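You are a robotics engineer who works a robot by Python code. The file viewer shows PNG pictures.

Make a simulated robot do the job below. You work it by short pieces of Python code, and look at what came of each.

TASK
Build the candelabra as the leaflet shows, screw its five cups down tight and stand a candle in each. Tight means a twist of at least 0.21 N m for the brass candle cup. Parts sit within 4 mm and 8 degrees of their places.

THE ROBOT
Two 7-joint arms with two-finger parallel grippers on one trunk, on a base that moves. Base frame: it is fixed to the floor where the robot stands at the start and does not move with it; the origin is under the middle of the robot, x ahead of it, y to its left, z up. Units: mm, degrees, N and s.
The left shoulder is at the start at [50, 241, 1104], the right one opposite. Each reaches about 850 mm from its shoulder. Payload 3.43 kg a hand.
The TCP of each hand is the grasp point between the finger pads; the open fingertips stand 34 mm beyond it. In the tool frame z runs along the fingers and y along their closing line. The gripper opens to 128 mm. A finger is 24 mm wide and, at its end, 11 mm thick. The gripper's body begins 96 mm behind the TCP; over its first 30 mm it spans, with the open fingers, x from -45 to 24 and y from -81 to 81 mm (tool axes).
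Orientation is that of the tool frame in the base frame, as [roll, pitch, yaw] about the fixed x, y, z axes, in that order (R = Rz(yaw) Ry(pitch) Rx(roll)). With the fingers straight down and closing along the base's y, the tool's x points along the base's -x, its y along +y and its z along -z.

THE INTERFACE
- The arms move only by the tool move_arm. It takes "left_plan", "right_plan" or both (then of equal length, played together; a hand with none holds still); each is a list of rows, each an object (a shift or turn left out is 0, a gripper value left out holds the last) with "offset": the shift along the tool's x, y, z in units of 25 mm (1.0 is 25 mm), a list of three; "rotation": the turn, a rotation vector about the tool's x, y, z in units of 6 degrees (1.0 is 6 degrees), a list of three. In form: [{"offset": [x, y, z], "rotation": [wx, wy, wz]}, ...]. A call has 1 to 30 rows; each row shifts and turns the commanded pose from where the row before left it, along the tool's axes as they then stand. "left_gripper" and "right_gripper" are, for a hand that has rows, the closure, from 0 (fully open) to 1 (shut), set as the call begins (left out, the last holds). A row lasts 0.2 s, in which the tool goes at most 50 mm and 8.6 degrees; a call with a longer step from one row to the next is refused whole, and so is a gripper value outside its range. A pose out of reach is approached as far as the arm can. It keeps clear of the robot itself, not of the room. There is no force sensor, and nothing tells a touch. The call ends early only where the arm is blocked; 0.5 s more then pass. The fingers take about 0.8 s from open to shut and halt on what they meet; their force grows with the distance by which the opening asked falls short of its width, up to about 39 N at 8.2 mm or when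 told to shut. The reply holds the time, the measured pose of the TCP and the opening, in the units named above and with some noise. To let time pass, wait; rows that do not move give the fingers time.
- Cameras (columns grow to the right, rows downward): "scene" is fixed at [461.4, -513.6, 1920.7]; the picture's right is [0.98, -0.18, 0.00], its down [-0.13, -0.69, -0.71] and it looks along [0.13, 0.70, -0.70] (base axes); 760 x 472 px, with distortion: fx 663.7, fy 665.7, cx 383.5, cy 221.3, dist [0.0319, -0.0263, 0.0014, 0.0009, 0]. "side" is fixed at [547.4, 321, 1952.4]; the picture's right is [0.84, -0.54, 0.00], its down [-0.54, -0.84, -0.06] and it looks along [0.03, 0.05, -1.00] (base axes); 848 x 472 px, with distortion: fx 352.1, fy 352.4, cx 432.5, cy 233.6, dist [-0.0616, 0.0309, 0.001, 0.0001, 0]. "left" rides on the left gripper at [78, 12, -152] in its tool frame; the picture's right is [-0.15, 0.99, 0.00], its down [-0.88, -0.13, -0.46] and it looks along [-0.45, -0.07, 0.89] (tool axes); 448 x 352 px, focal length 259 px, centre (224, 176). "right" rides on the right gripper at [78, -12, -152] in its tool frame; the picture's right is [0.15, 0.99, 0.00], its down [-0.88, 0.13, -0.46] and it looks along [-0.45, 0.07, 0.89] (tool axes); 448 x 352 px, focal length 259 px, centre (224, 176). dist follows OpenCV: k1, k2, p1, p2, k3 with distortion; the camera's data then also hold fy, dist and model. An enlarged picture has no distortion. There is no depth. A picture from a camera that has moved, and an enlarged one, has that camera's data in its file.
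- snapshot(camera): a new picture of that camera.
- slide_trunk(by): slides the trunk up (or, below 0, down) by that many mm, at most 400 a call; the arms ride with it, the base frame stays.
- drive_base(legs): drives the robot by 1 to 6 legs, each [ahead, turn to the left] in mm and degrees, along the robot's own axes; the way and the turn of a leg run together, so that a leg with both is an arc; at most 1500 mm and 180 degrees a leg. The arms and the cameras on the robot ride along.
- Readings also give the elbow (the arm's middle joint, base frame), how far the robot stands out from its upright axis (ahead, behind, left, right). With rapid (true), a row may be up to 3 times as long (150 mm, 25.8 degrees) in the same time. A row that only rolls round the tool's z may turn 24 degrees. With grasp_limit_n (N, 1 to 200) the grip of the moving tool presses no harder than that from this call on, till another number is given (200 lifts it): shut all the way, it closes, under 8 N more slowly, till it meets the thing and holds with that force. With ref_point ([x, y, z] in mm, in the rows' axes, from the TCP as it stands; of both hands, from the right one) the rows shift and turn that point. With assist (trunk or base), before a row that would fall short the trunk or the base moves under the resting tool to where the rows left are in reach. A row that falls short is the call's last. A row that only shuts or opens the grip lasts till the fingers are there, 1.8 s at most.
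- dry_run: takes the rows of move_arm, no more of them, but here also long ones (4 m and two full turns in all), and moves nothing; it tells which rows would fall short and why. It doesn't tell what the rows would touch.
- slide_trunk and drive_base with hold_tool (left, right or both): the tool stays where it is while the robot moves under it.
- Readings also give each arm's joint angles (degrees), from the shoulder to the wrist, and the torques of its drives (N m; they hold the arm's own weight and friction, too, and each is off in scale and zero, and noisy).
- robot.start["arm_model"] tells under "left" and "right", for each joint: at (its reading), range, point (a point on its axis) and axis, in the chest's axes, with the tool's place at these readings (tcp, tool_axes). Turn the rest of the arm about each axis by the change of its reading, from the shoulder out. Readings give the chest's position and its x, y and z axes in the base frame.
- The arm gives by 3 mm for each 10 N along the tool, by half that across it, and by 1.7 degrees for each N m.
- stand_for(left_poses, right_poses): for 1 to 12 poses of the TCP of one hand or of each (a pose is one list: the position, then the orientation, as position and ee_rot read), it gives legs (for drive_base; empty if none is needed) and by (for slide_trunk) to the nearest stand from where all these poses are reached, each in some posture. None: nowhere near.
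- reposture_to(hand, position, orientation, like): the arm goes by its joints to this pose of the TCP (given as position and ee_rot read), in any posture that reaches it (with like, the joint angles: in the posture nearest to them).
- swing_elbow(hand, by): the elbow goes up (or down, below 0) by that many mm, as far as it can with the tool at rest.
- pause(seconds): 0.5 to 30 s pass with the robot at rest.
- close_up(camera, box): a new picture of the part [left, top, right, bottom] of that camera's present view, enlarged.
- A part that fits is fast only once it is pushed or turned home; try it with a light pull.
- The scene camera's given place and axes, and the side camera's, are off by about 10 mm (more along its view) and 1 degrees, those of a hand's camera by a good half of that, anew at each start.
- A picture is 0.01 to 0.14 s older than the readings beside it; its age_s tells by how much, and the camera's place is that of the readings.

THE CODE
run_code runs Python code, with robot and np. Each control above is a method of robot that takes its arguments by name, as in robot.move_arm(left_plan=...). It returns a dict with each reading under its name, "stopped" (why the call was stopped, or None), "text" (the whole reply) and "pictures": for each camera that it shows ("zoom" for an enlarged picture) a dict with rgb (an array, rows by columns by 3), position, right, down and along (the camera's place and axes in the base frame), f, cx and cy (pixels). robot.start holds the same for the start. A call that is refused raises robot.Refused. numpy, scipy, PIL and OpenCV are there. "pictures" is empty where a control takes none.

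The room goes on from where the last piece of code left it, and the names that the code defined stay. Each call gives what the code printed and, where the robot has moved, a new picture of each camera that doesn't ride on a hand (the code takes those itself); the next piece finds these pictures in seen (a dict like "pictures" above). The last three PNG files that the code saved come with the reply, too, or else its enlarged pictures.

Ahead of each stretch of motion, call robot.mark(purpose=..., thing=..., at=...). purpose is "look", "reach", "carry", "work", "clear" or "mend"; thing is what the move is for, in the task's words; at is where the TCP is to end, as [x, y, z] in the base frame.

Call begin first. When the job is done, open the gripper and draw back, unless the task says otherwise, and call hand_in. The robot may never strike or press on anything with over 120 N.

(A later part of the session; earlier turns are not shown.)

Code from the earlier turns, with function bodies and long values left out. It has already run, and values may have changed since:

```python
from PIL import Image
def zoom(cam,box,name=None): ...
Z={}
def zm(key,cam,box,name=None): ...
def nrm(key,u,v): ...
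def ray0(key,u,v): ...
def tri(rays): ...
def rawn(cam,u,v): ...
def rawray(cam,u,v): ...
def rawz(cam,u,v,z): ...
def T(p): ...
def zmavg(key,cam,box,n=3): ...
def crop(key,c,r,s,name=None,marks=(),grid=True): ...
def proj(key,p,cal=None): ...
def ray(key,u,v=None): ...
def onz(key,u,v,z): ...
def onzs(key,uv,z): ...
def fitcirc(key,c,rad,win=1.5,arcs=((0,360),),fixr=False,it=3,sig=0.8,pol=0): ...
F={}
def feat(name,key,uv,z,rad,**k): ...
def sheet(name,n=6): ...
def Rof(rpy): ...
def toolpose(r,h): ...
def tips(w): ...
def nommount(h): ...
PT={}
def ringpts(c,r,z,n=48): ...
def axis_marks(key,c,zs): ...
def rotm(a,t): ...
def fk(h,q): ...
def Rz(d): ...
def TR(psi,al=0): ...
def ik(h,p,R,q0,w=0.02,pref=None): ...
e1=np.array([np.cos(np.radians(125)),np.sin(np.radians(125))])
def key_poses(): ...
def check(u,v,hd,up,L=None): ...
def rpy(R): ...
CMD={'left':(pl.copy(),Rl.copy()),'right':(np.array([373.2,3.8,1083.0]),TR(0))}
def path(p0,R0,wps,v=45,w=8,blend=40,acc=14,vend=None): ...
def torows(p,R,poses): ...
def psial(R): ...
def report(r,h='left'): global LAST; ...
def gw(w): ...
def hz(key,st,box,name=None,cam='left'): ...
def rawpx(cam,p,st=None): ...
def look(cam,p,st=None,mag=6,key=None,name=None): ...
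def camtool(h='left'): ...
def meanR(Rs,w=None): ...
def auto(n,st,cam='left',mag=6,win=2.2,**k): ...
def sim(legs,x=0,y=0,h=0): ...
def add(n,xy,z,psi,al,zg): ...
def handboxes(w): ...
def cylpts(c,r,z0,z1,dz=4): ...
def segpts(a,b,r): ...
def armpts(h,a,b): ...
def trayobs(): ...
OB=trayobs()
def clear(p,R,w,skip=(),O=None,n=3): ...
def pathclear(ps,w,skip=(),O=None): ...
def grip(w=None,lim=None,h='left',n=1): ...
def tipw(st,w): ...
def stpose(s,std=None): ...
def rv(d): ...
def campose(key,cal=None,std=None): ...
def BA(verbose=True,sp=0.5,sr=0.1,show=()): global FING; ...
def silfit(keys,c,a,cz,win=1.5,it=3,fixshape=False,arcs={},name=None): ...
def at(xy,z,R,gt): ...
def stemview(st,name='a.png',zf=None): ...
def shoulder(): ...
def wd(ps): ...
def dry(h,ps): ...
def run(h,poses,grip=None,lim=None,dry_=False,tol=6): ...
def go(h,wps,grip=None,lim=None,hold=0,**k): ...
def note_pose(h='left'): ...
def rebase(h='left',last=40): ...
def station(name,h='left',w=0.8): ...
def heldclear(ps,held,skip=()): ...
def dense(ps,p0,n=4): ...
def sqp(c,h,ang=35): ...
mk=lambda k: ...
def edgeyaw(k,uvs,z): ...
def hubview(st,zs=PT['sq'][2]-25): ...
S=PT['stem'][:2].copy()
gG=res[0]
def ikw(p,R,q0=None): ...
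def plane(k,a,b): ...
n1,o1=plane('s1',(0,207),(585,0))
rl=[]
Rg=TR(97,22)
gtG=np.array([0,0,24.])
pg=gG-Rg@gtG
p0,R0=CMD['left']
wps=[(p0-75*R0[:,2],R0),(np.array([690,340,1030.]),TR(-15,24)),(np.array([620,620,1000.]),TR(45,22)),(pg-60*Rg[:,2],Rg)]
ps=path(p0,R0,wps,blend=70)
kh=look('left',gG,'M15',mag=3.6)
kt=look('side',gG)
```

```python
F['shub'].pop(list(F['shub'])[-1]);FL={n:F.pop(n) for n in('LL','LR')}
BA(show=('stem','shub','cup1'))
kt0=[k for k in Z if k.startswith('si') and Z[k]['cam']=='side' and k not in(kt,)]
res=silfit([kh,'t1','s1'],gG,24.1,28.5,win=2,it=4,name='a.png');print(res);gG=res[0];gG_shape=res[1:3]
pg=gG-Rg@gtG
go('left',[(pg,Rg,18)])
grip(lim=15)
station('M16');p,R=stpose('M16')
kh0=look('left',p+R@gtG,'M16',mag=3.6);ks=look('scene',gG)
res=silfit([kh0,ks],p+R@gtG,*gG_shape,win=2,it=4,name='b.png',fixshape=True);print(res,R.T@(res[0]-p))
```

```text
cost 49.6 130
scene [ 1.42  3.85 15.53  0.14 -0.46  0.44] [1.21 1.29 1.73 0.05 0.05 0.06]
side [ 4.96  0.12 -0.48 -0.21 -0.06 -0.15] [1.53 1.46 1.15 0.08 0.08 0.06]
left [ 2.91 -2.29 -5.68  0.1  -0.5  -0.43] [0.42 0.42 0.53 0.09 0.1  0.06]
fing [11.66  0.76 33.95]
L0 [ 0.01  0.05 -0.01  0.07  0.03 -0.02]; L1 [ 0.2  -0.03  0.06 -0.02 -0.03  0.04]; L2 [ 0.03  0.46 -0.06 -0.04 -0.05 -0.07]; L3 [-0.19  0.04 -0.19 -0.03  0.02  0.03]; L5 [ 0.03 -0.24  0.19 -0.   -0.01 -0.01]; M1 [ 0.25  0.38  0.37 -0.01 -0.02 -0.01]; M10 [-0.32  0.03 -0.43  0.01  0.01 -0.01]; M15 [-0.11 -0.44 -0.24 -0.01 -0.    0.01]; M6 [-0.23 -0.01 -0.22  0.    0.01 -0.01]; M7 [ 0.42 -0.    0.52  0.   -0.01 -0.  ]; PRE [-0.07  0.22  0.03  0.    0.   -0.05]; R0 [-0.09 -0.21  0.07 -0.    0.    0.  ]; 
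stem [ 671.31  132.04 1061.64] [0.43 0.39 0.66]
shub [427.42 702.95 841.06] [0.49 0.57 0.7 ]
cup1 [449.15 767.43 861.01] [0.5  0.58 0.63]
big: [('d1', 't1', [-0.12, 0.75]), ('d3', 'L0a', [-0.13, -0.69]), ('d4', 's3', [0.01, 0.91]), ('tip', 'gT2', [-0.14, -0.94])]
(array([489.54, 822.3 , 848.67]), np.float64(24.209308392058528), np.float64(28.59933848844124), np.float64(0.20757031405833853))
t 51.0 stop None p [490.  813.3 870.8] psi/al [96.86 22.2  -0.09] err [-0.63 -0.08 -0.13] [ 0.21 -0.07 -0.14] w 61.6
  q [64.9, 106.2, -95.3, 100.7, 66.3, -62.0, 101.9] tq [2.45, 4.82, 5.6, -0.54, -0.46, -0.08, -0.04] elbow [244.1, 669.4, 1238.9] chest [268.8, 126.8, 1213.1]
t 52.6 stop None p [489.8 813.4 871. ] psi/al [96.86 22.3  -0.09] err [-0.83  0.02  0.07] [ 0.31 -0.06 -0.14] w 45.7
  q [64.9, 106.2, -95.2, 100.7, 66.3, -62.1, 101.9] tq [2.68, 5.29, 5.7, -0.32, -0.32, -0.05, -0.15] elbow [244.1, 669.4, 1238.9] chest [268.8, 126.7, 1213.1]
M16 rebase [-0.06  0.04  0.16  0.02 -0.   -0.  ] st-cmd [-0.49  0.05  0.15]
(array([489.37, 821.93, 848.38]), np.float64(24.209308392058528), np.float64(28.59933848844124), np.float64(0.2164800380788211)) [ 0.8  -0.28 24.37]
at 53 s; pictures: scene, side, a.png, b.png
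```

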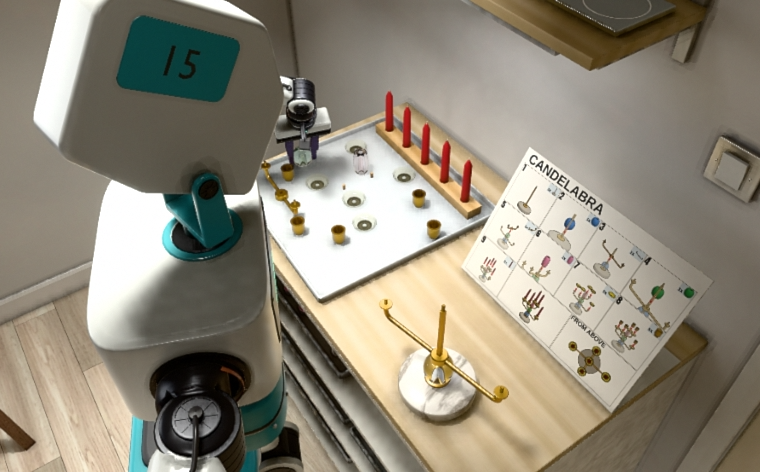

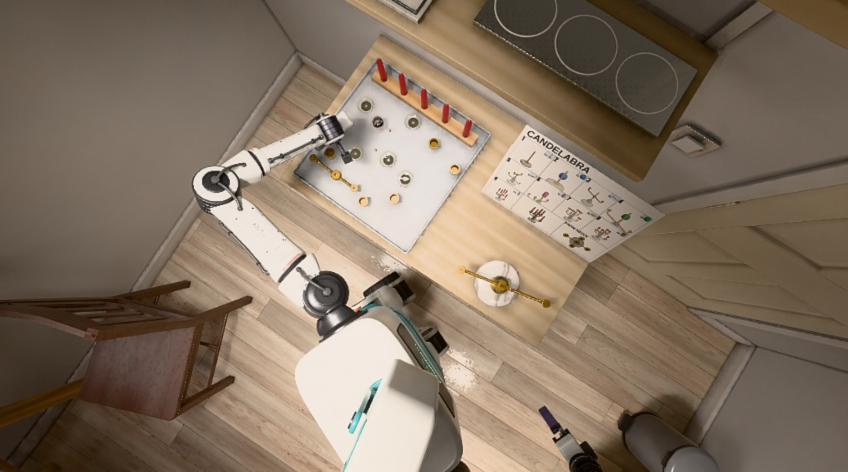

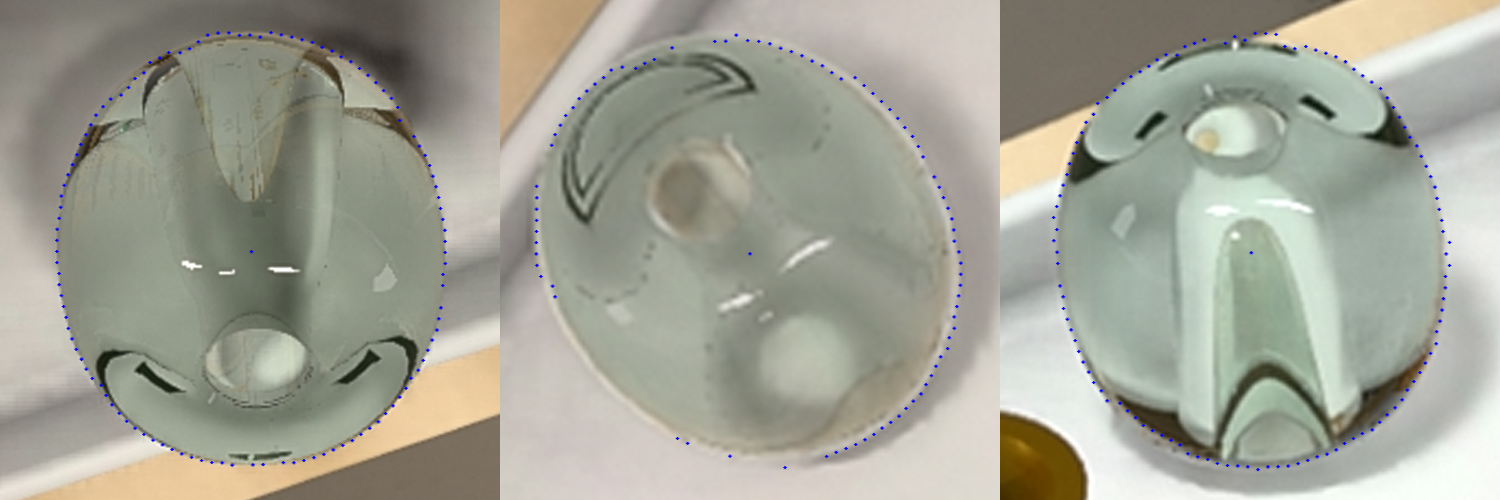

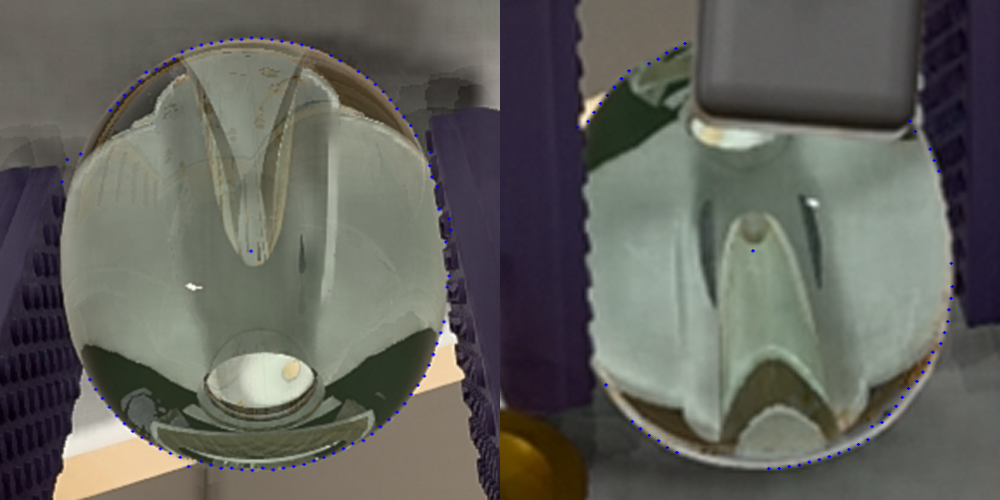

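```python
gt=np.array([0.6,-0.15,24.3]);OB.pop('green');S=PT['stem'][:2].copy()
Rp=TR(-35,22.2)
wps=[(pg+[0,0,110],Rg),(np.array([630,580,1085.]),TR(40,22)),(np.array([680,330,1135.]),TR(-10,22)),(at(S,1112,Rp,gt),Rp),(at(S,1075,Rp,gt),Rp,12)]
ps=path(*CMD['left'],wps,blend=60);ps+=[ps[-1]]
held=(cylpts(gG,24,gG[2]-23,gG[2]+23)-pg)@Rg
print(len(ps),wd(ps),pathclear(dense(ps,CMD['left']),48),heldclear(dense(ps[:-4],CMD['left']),held),dry('left',ps))
robot.mark(purpose='carry',thing='green bead',at=at(S,948.6,Rp,gt).tolist())
run('left',ps)
def beadcheck(st,shape,name='b.png',side=False):
    station(st);p,R=stpose(st);c=p+R@gt
    ks_=[look('left',c,st,mag=3.3),look('scene',c)]+([look('side',c)] if side else [])
    res=silfit(ks_,c,*shape,win=2,it=4,name=name,fixshape=True);print(res[0],res[3],'tool',R.T@(res[0]-p),'off',res[0][:2]-S);return res[0]
c=beadcheck('M17',gG_shape);k1,k2=stemview('M17')
```

```text
27 (288, 419) [(9.9, 'rim', 'fing'), (16.2, 'cup1', 'fing'), (18.0, 'stem', 'fing'), (46.2, 'short', 'fing')] [(4.6, 'rim'), (25.9, 'stem'), (29.7, 'cup1'), (44.3, 'd1')] every row is in reach
t 58.2 stop None p [ 663.3  137.8 1098.6] psi/al [-34.9  22.5   0. ] err [-1.03  0.69  0.87] [-0.17 -0.25  0.1 ] w 45.7
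  q [92.9, 23.0, -72.1, 118.9, 82.2, -93.9, 58.5] tq [12.25, -0.28, 6.14, -0.98, -0.5, 0.3, -0.15] elbow [603.4, 480.2, 1233.2] chest [268.9, 125.1, 1211.6]
M17 rebase [-0.15  0.08  0.06 -0.01 -0.02 -0.  ] st-cmd [-1.    0.35  0.08]
[ 670.65  132.13 1074.62] 0.19974956471195873 tool [ 0.33 -0.14 25.01] off [-0.65  0.1 ]
at 58 s; pictures: scene, side, b.png, a.png
```

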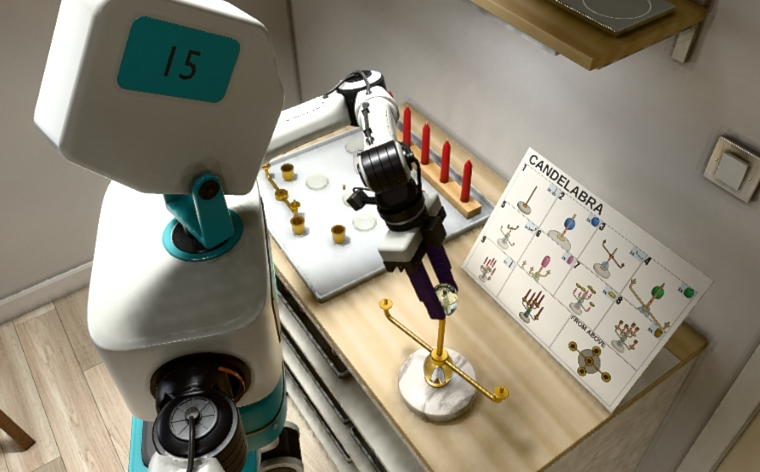

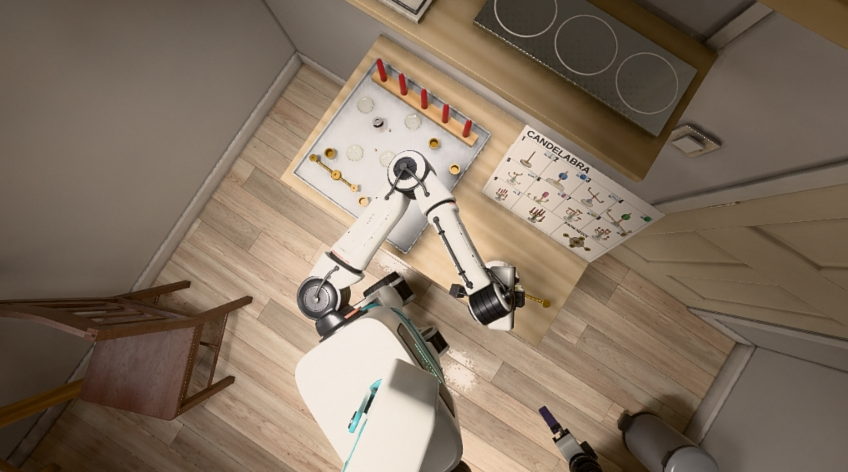

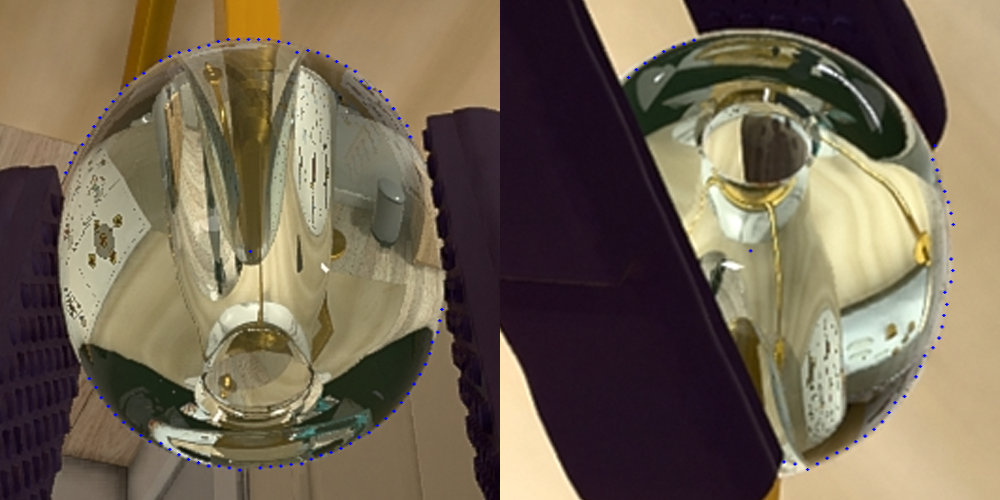

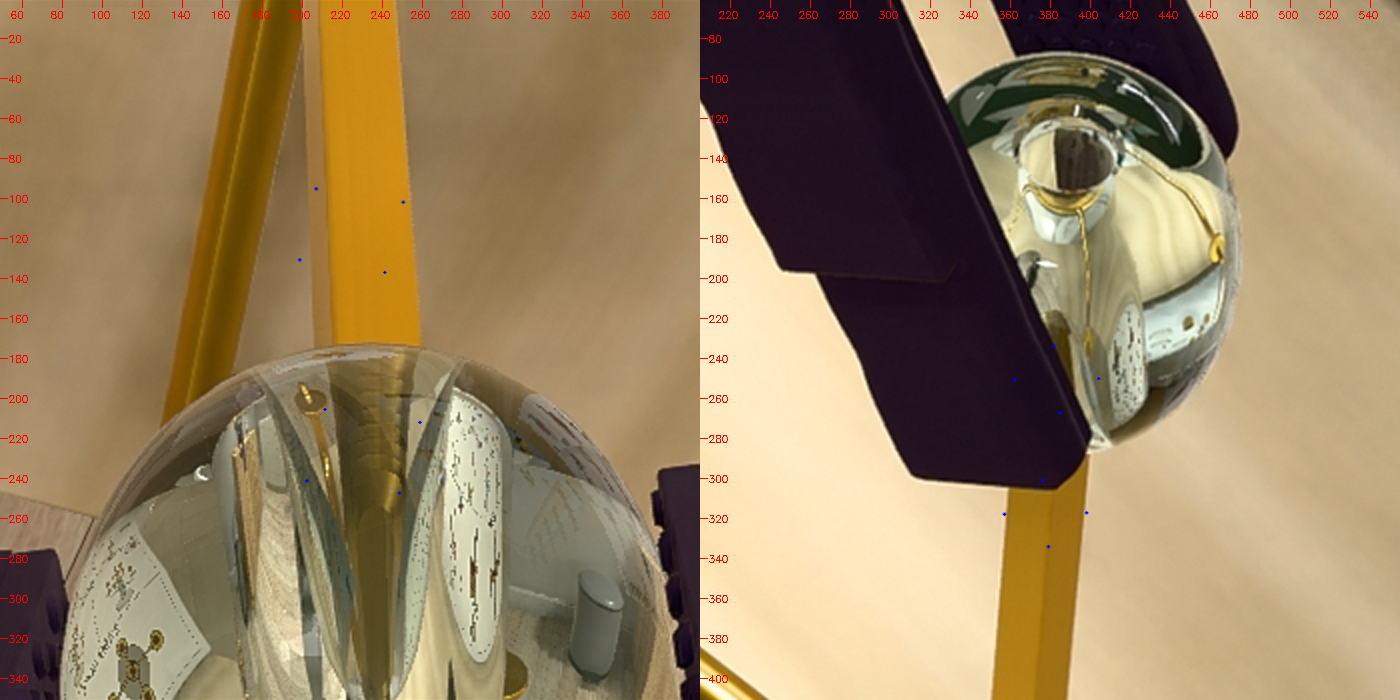

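```python
p0,R0=CMD['left'];q0=p0+[0.8,0.6,0]
go('left',[(q0+[0,0,-2],R0,4),(q0+[0,0,-18],R0,6)],blend=1)
c=beadcheck('M18',gG_shape);k1,k2=stemview('M18')
```

```text
t 59.3 stop None p [ 664.3  136.8 1080.1] psi/al [-34.9  22.5   0. ] err [-0.68 -0.98  0.31] [-0.16 -0.23  0.1 ] w 45.7
  q [91.0, 23.4, -73.7, 119.9, 79.6, -92.6, 58.7] tq [12.31, -0.11, 6.35, -0.78, -0.45, 0.25, -0.15] elbow [605.0, 480.5, 1226.1] chest [268.9, 125.0, 1211.6]
M18 rebase [-0.12 -0.05  0.07 -0.01 -0.02 -0.  ] st-cmd [-0.68 -0.52  0.26]
[ 671.66  131.64 1056.84] 0.19493735119122874 tool [ 0.27 -0.27 25.09] off [ 0.36 -0.4 ]
at 59 s; pictures: scene, side, b.png, a.png
```

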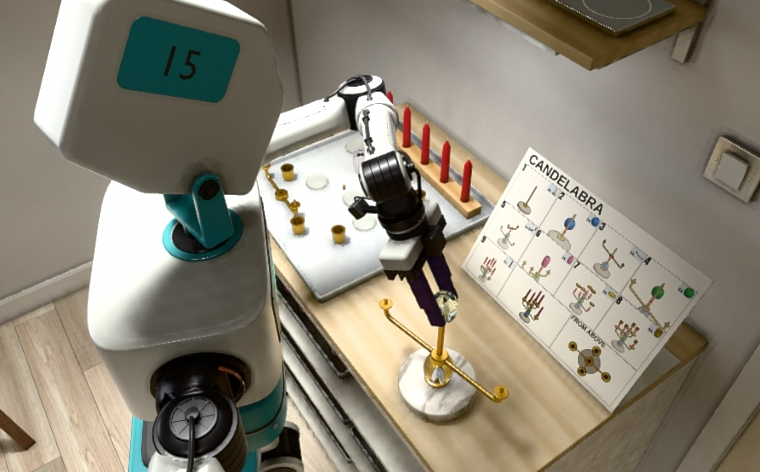

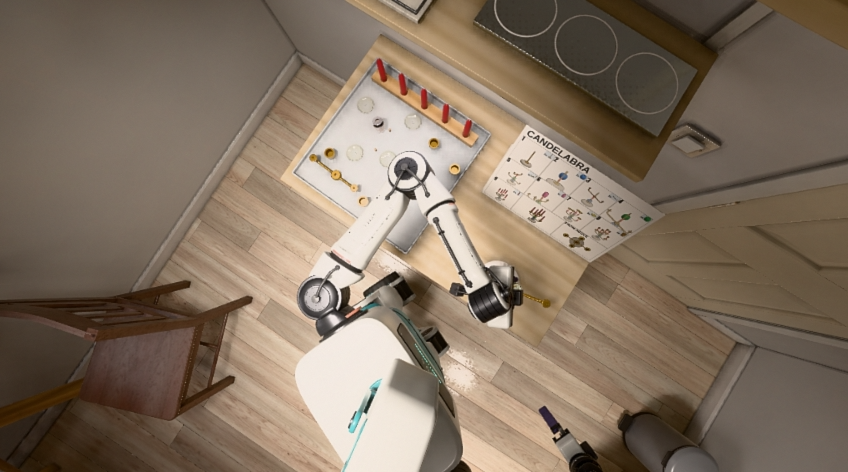

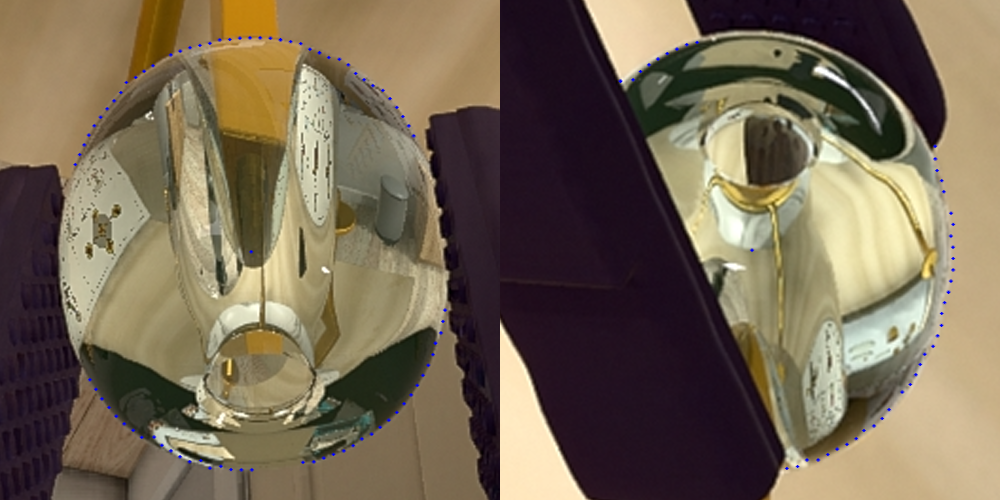

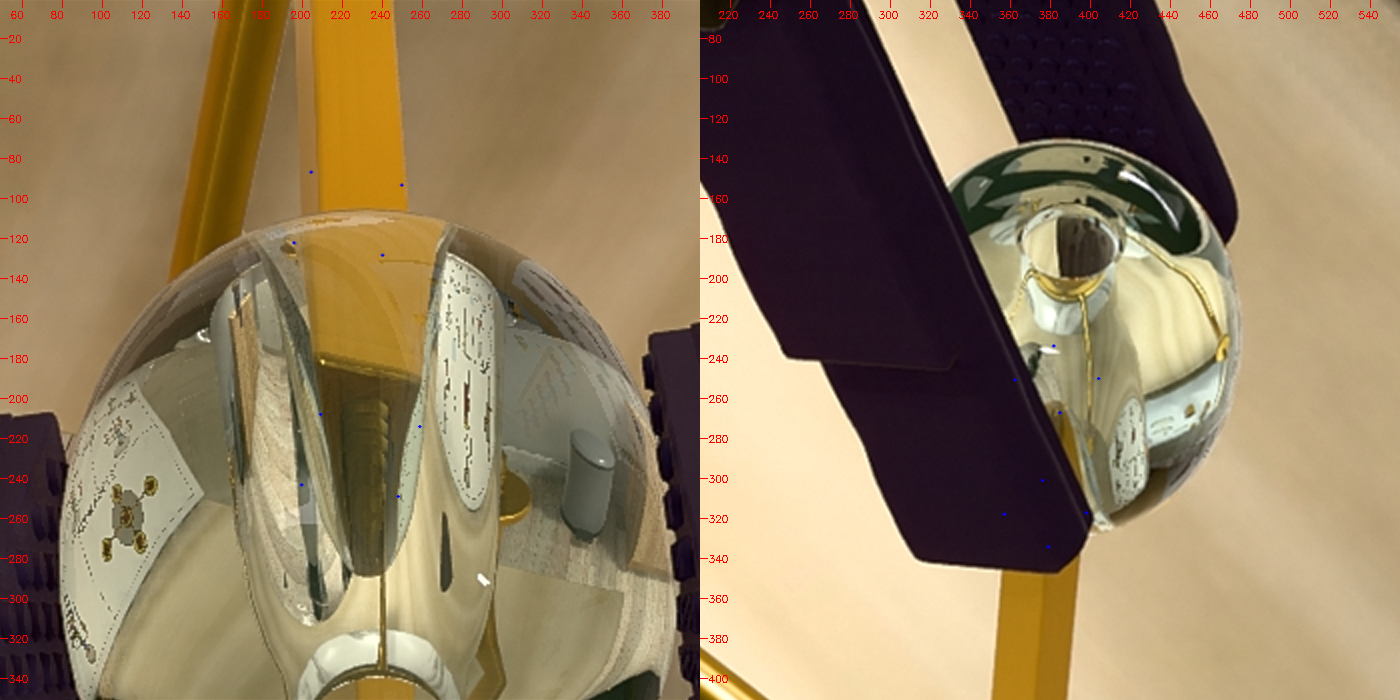

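```python
p0,R0=CMD['left'];q0=p0+[-.2,.2,0]
ps=path(p0,R0,[(q0+[0,0,-97],R0,20),(q0+[0,0,-107.7],R0,5)]);ps+=[ps[-1]];print(pathclear(ps,46))
run('left',ps)
c=beadcheck('M19',gG_shape)
OB['green']=cylpts(S,24,928,970)
FLOOR=PT['shub'][2]-16
d=PT['sA']-PT['sB'];psiS=np.degrees(np.arctan2(d[1],d[0]));print(psiS)
Rg=TR(psiS,0);gtS=np.array([0,0,28.5]);pg=at(PT['shub'],FLOOR+8,Rg,gtS)
p0,R0=CMD['left']
wps=[(p0-70*R0[:,2],R0),(np.array([640,340,1045.]),TR(5,12)),(np.array([560,580,990.]),TR(65,3)),(pg+[0,0,55],Rg)]
ps=path(p0,R0,wps,blend=70);print(len(ps),wd(ps),pathclear(dense(ps,CMD['left']),60),clear(pg,Rg,60),dry('left',ps))
```

```text
[(12.6, 'long', 'fing'), (14.5, 'stem', 'box'), (28.2, 'blue', 'fing'), (78.2, 'base', 'fing')]
t 61.3 stop None p [663.7 138.  972. ] psi/al [-34.9  22.5   0. ] err [-0.96  0.07 -0.16] [-0.15 -0.21  0.1 ] w 45.7
  q [79.0, 25.3, -85.1, 122.1, 62.2, -84.0, 60.0] tq [12.32, -0.38, 6.52, 1.45, -0.47, 0.27, -0.1] elbow [594.8, 490.5, 1165.4] chest [269.6, 126.1, 1218.4]
M19 rebase [-0.09 -0.03  0.02 -0.01 -0.01 -0.  ] st-cmd [-0.77 -0.2  -0.04]
[671.43 132.63 948.95] 0.20322433124925687 tool [ 0.38  0.2  24.93] off [0.13 0.59]
110.85129557268651
23 (269, 359) [(5.1, 'green', 'fing'), (16.8, 'stem', 'box'), (18.8, 'long', 'fing'), (30.4, 'blue', 'fing')] [(12.8, 'short', 'fing'), (22.2, 'cup1', 'fing'), (22.2, 'd1', 'fing')] every row is in reach
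at 61 s; pictures: scene, side, b.png
```

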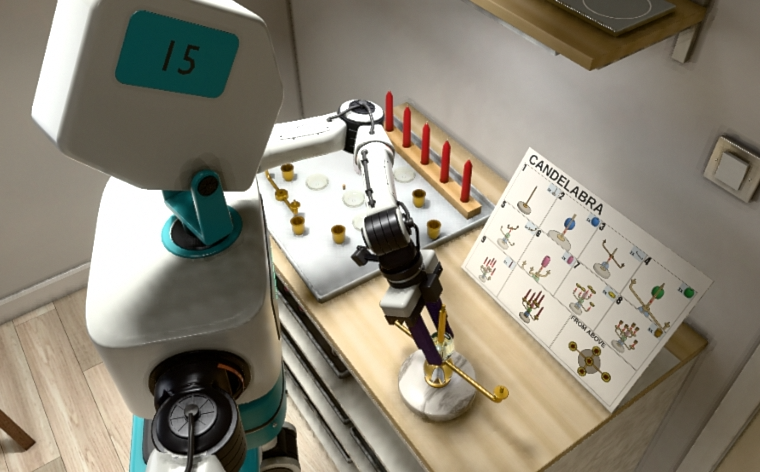

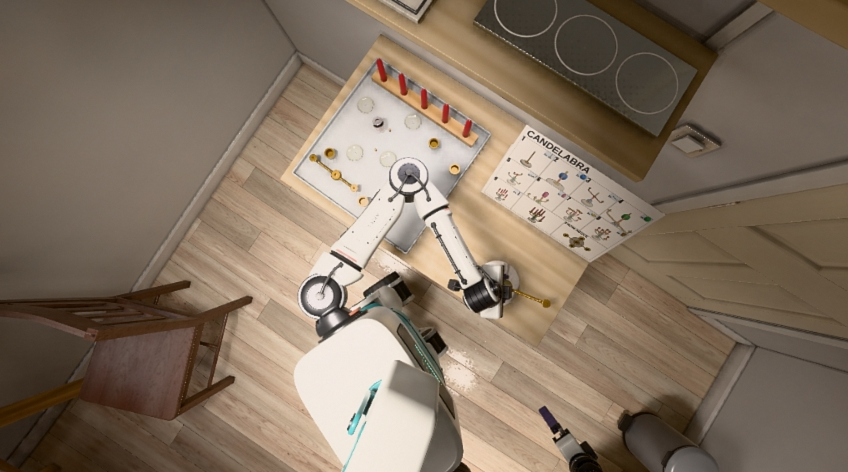

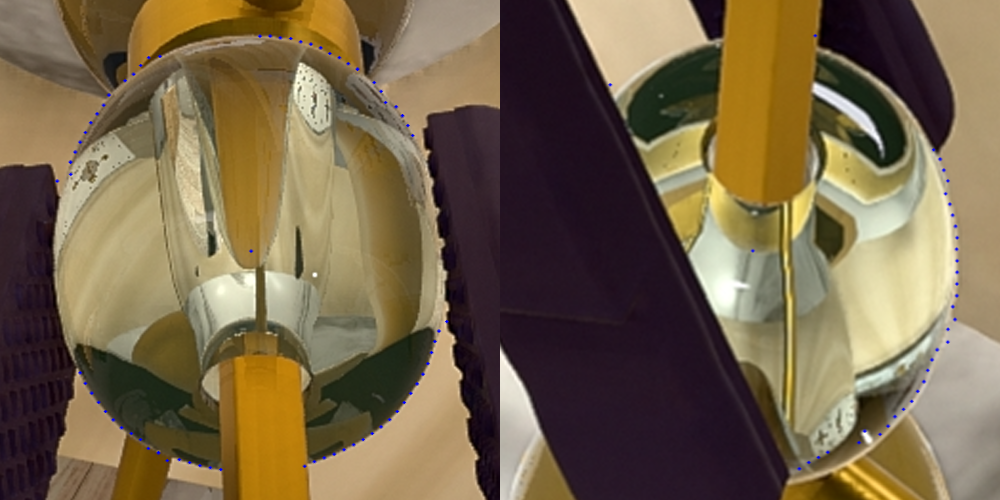

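```python
robot.mark(purpose='clear',thing='green bead',at=(p0-70*R0[:,2]).tolist())
grip(62)
robot.mark(purpose='reach',thing='short arm',at=pg.tolist())
run('left',ps)
station('M20')
for n in ('shub','sB'): auto(n,'M20')
print([(n,proj(list(F[n])[-1],PT[n])) for n in ('shub','sB')])
sheet('b.png',2)
z=hz('M20f','M20',[0,0,448,352]);Image.fromarray(z['rgb']).resize((896,704),Image.LANCZOS).save('a.png')
ks=look('scene',np.r_[S,990],mag=3.5);kt=look('side',np.r_[S,990]);Image.fromarray(np.hstack([Z[ks]['rgb'][:470],Z[kt]['rgb'][:470]])).save('c.png')
```

```text
t 62.1 stop None p [663.5 137.5 972. ] psi/al [-34.9  22.5   0. ] err [-1.07 -0.4  -0.19] [-0.15 -0.2   0.11] w 61.7
  q [79.1, 25.3, -85.0, 122.1, 62.4, -84.1, 60.0] tq [11.76, -0.97, 5.57, 1.16, -0.4, 0.16, -0.09] elbow [595.8, 485.7, 1164.6] chest [269.5, 126.1, 1218.4]
t 67.1 stop None p [425.8 702.6 919. ] psi/al [110.9  -0.2  -0.2] err [-1.62 -0.35  2.44] [-0.12 -0.26  0.05] w 61.7
  q [72.9, 124.6, -95.3, 115.7, 90.6, -68.2, 100.3] tq [-0.93, 2.41, 5.81, -0.16, 0.11, -0.16, -0.08] elbow [154.8, 632.4, 1263.6] chest [268.0, 124.6, 1219.9]
M20 rebase [-0.16 -0.    0.14  0.01 -0.    0.01] st-cmd [-0.96  0.31  1.41]
shub le87 [231.66 181.14] r 14.54 e 0.15
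sB le88 [233.23 176.13] r 11.63 e 0.09
[('shub', array([226.4, 179.2])), ('sB', array([227.73, 178.83]))]
at 67 s; pictures: scene, side, b.png, a.png, c.png
```

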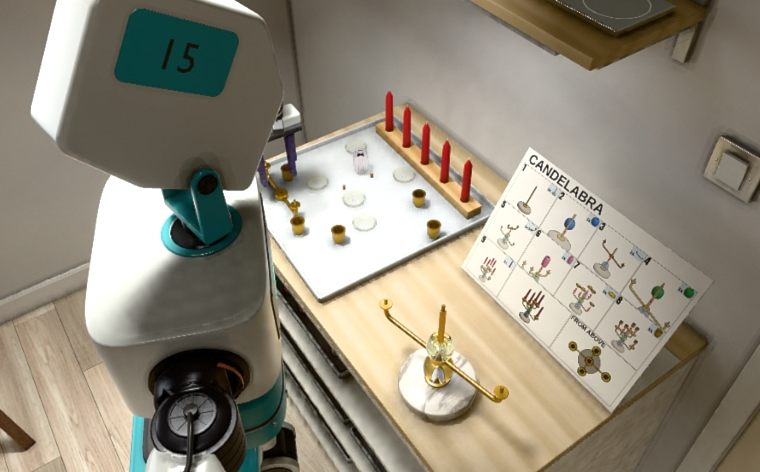

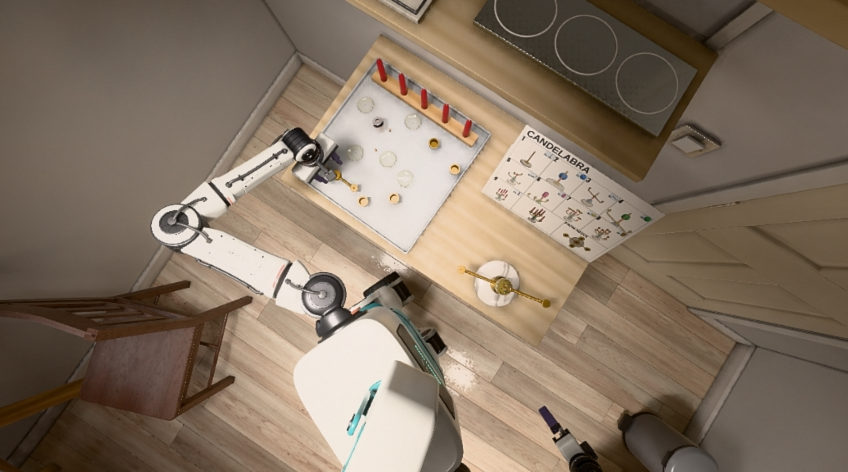

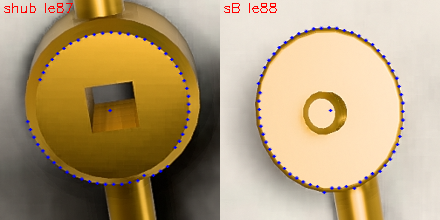

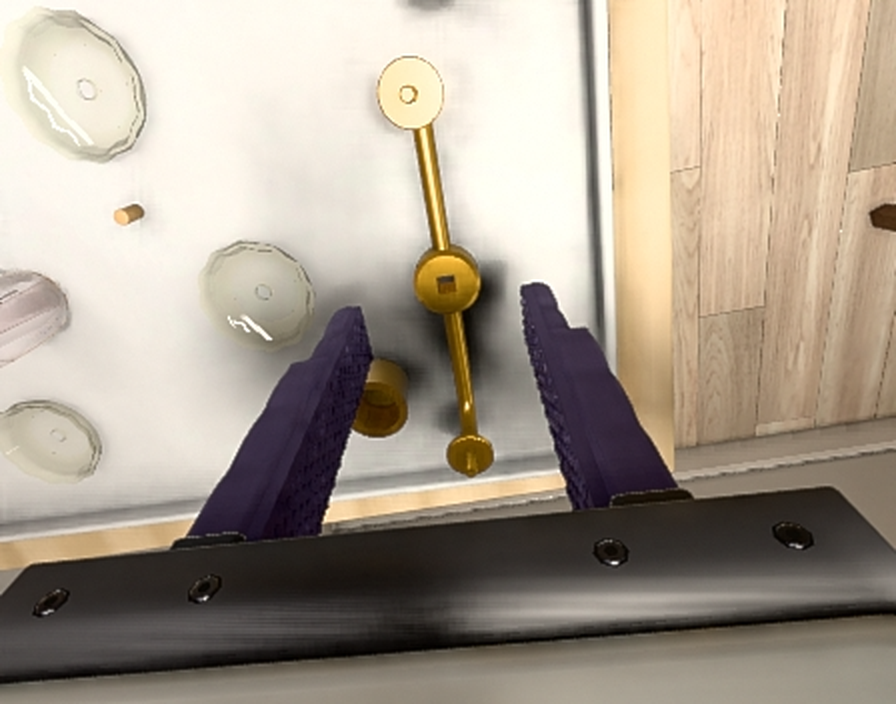

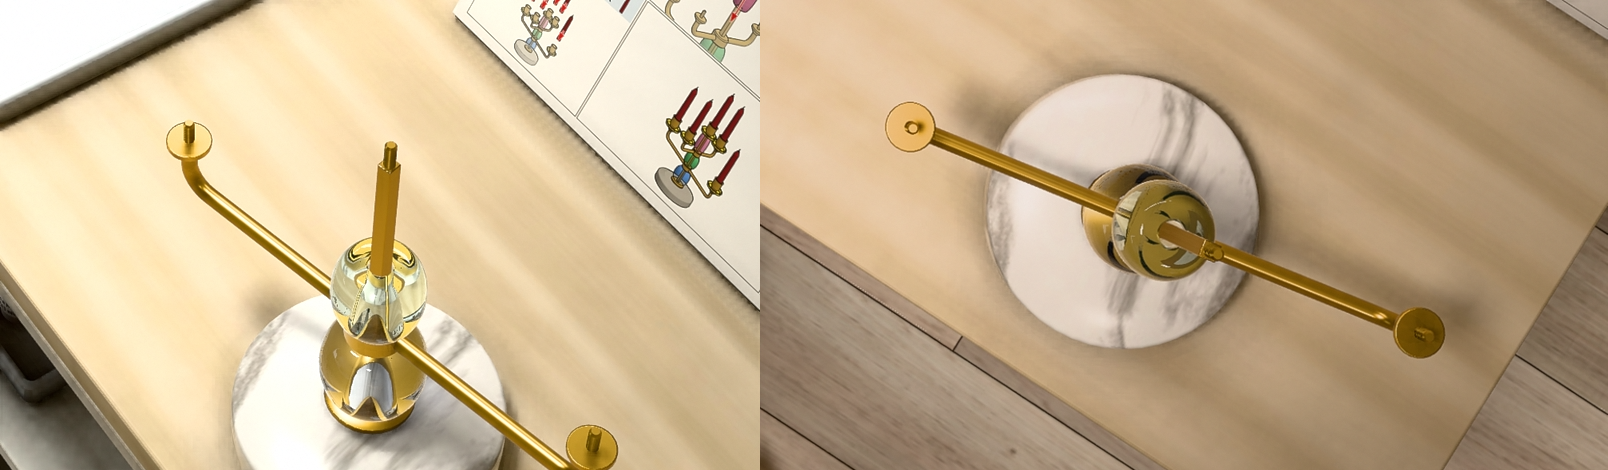

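```python
k=list(F['shub'])[-1];F['shub'][k]=np.array([233.7,177.3])
BA(show=('stem','shub'))
FLOOR=PT['shub'][2]-16
p,R=stpose('M20');errv=p-CMD['left'][0];print('arm error',errv)
pg=at(PT['shub'],FLOOR+8,Rg,gtS)
go('left',[(pg-0.5*errv,Rg,16)],grip=gw(50),hold=1)
grip(lim=30)
station('M21');p,R=stpose('M21')
kh0=look('left',PT['shub'],'M21',mag=6)
crop(kh0,(224,176),(150,150),3,'a.png',marks=list(proj(kh0,sqp(PT['shub'],4.4,psiS))));print(proj(kh0,sqp(PT['shub'],4.4,psiS)))
```

```text
cost 52.1 134
scene [ 1.89  3.92 15.56  0.14 -0.49  0.41] [1.18 1.28 1.68 0.05 0.05 0.06]
side [ 4.97  0.14 -0.45 -0.22 -0.07 -0.19] [1.53 1.44 1.1  0.08 0.08 0.06]
left [ 2.95 -2.31 -5.8   0.09 -0.51 -0.43] [0.41 0.42 0.52 0.09 0.1  0.06]
fing [11.66  0.78 33.92]
L0 [-0.    0.05 -0.02  0.06  0.04 -0.02]; L1 [ 0.19 -0.03  0.05 -0.02 -0.03  0.04]; L2 [ 0.05  0.44 -0.03 -0.04 -0.05 -0.07]; L3 [-0.2   0.05 -0.18 -0.02  0.02  0.03]; L5 [ 0.03 -0.24  0.2  -0.   -0.01 -0.01]; M1 [ 0.24  0.34  0.38 -0.01 -0.03 -0.01]; M10 [-0.33  0.   -0.41  0.01  0.01 -0.01]; M15 [-0.45 -0.62 -0.23 -0.02  0.01  0.01]; M20 [ 0.42  0.21  0.02  0.01 -0.02 -0.01]; M6 [-0.29 -0.01 -0.27 -0.    0.02 -0.  ]; M7 [ 0.39 -0.02  0.48  0.   -0.01 -0.  ]; PRE [-0.1   0.18  0.04  0.    0.   -0.03]; R0 [-0.09 -0.21  0.07 -0.    0.    0.  ]; 
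stem [ 671.28  132.01 1061.7 ] [0.43 0.39 0.66]
shub [426.99 702.61 841.26] [0.41 0.46 0.68]
big: [('d1', 't1', [-0.12, 0.76]), ('d3', 'L0a', [-0.12, -0.7]), ('d4', 's3', [0.0, 0.92]), ('tip', 'gT2', [-0.14, -0.95])]
arm error [-0.54  0.52  1.43]
t 68.4 stop None p [427.3 701.4 861.5] psi/al [111.1  -0.2  -0. ] err [ 0.05 -0.95  0.45] [-0.19 -0.07  0.25] w 49.7
  q [72.8, 119.3, -105.3, 112.1, 86.6, -58.7, 102.4] tq [-0.48, 3.0, 4.96, 0.16, -0.02, 0.02, -0.06] elbow [176.8, 645.8, 1253.6] chest [268.1, 124.6, 1219.9]
t 69.7 stop None p [427.2 701.5 861.3] psi/al [111.1  -0.2  -0. ] err [-0.05 -0.85  0.25] [-0.19 -0.07  0.25] w 25.7
  q [72.8, 119.3, -105.3, 112.1, 86.6, -58.7, 102.4] tq [0.11, 2.81, 5.04, 0.03, 0.0, -0.11, -0.12] elbow [177.0, 646.9, 1253.9] chest [268.1, 124.6, 1219.9]
M21 rebase [ 0.02 -0.07 -0.04 -0.01 -0.01  0.01] st-cmd [ 0.47 -0.4   0.17]
[[265.52 205.04]
 [256.24 142.6 ]
 [186.69 151.26]
 [197.32 213.32]]
at 70 s; pictures: scene, side, a.png
```

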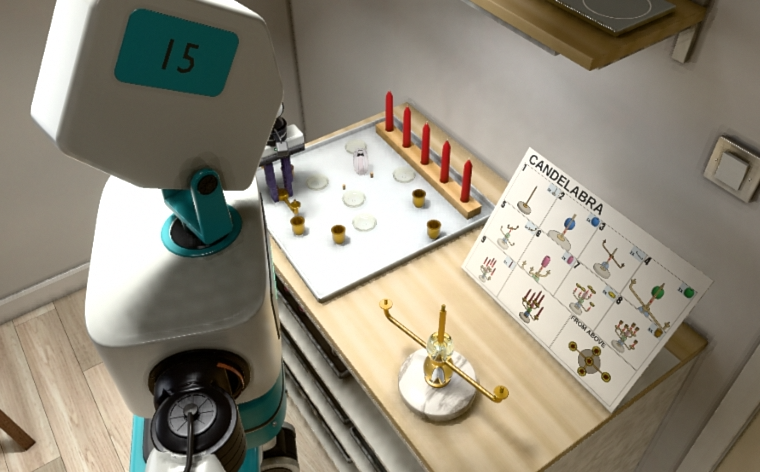

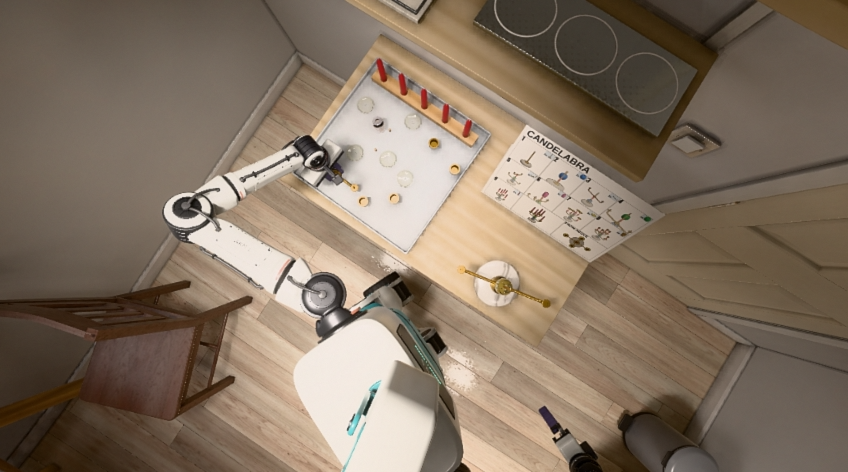

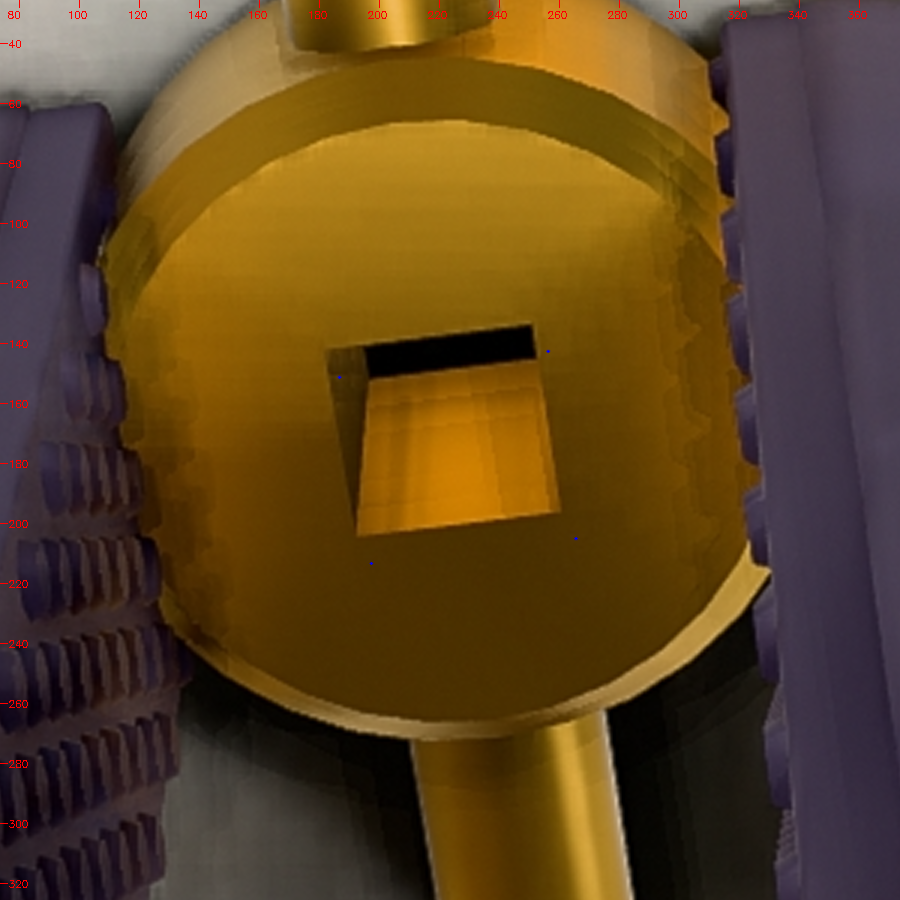

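```python
hq=onzs(kh0,[(260.5,196.2),(251.3,133.3),(182.3,141.7),(192.7,204.3)],PT['shub'][2]);hubt=R.T@(hq.mean(0)-p);print(hubt,edgeyaw(kh0,[(260.5,196.2),(251.3,133.3),(182.3,141.7),(192.7,204.3),(260.5,196.2)],PT['shub'][2]),psial(R))
hl={n:R.T@(PT[n]-p) for n in('sA','sB')};held=(armpts(PT['shub'],PT['sA'],PT['sB'])-p)@R
OB.pop('short');S=PT['stem'][:2].copy()
Rp=Rz(35.2-psiS)@R
p0,R0=CMD['left']
wps=[(p0+[0,0,110],R0),(np.array([560,540,1070.]),TR(85,0)),(np.array([660,300,1130.]),TR(50,0)),(at(S,1108,Rp,hubt),Rp),(at(S,1084,Rp,hubt),Rp,10)]
ps=path(p0,R0,wps,blend=60,v=42);ps+=[ps[-1]];print(len(ps),wd(ps),pathclear(dense(ps,CMD['left']),30),heldclear(dense(ps,CMD['left']),held),dry('left',ps))
robot.mark(purpose='carry',thing='short arm',at=at(S,987.6,Rp,hubt).tolist())
run('left',ps)
def hubview(st):
    station(st);p,R=stpose(st);hc=p+R@hubt
    kh=look('left',hc-[0,0,22],st,mag=4.5);ks=look('scene',hc-[0,0,10])
    mk=lambda k:list(proj(k,sqp(hc,4.4)))+[x for dz in(0,-20,-35,-50) for x in proj(k,sqp(PT['sq']+[0,0,dz],4))]+[(*proj(k,PT['stem']),(255,0,0))]
    crop(kh,(224,176),(112,176),4,'a.png',marks=mk(kh));crop(ks,(380,265),(80,110),5,'b.png',marks=mk(ks))
    print('pred hub-stem',hc-PT['stem'],'hand',proj(kh,sqp(hc,4.4)).round(1).tolist(),'scene',proj(ks,sqp(hc,4.4)).round(1).tolist(),'tip',proj(kh,PT['stem']),proj(ks,PT['stem']))
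    return kh,ks,hc
kh,ks,hc=hubview('M22')
```

```text
[ 0.35  0.05 19.93] [20.68 20.65 20.54 20.7 ] [110.98  -0.12  -0.02]
24 (309, 450) [(12.6, 'stem', 'fing'), (24.4, 'cup1', 'fing'), (37.2, 'd1', 'fing'), (45.9, 'rim', 'fing')] [(10.7, 'stem'), (21.9, 'cup1'), (22.0, 'cup2'), (30.0, 'rim')] every row is in reach
t 74.6 stop None p [ 672.9  133.1 1101.8] psi/al [35.3  0.   0. ] err [ 1.27  0.9  -2.12] [ 0.09 -0.09 -0.03] w 25.7
  q [103.4, 12.6, -83.8, 93.9, 103.8, -98.0, 117.2] tq [13.68, -0.45, 6.7, -0.92, -0.04, 0.04, -0.12] elbow [612.9, 422.1, 1294.0] chest [268.3, 124.6, 1219.4]
M22 rebase [ 0.12  0.06 -0.11  0.01  0.    0.01] st-cmd [ 0.9   0.95 -1.2 ]
pred hub-stem [ 1.03  1.05 20.99] hand [[253.7, 249.0], [246.9, 202.0], [194.8, 208.4], [202.6, 255.0]] scene [[385.0, 198.8], [363.2, 217.4], [388.5, 235.6], [410.3, 216.8]] tip [224.09 173.47] [379.77 270.29]
at 75 s; pictures: scene, side, a.png, b.png
```

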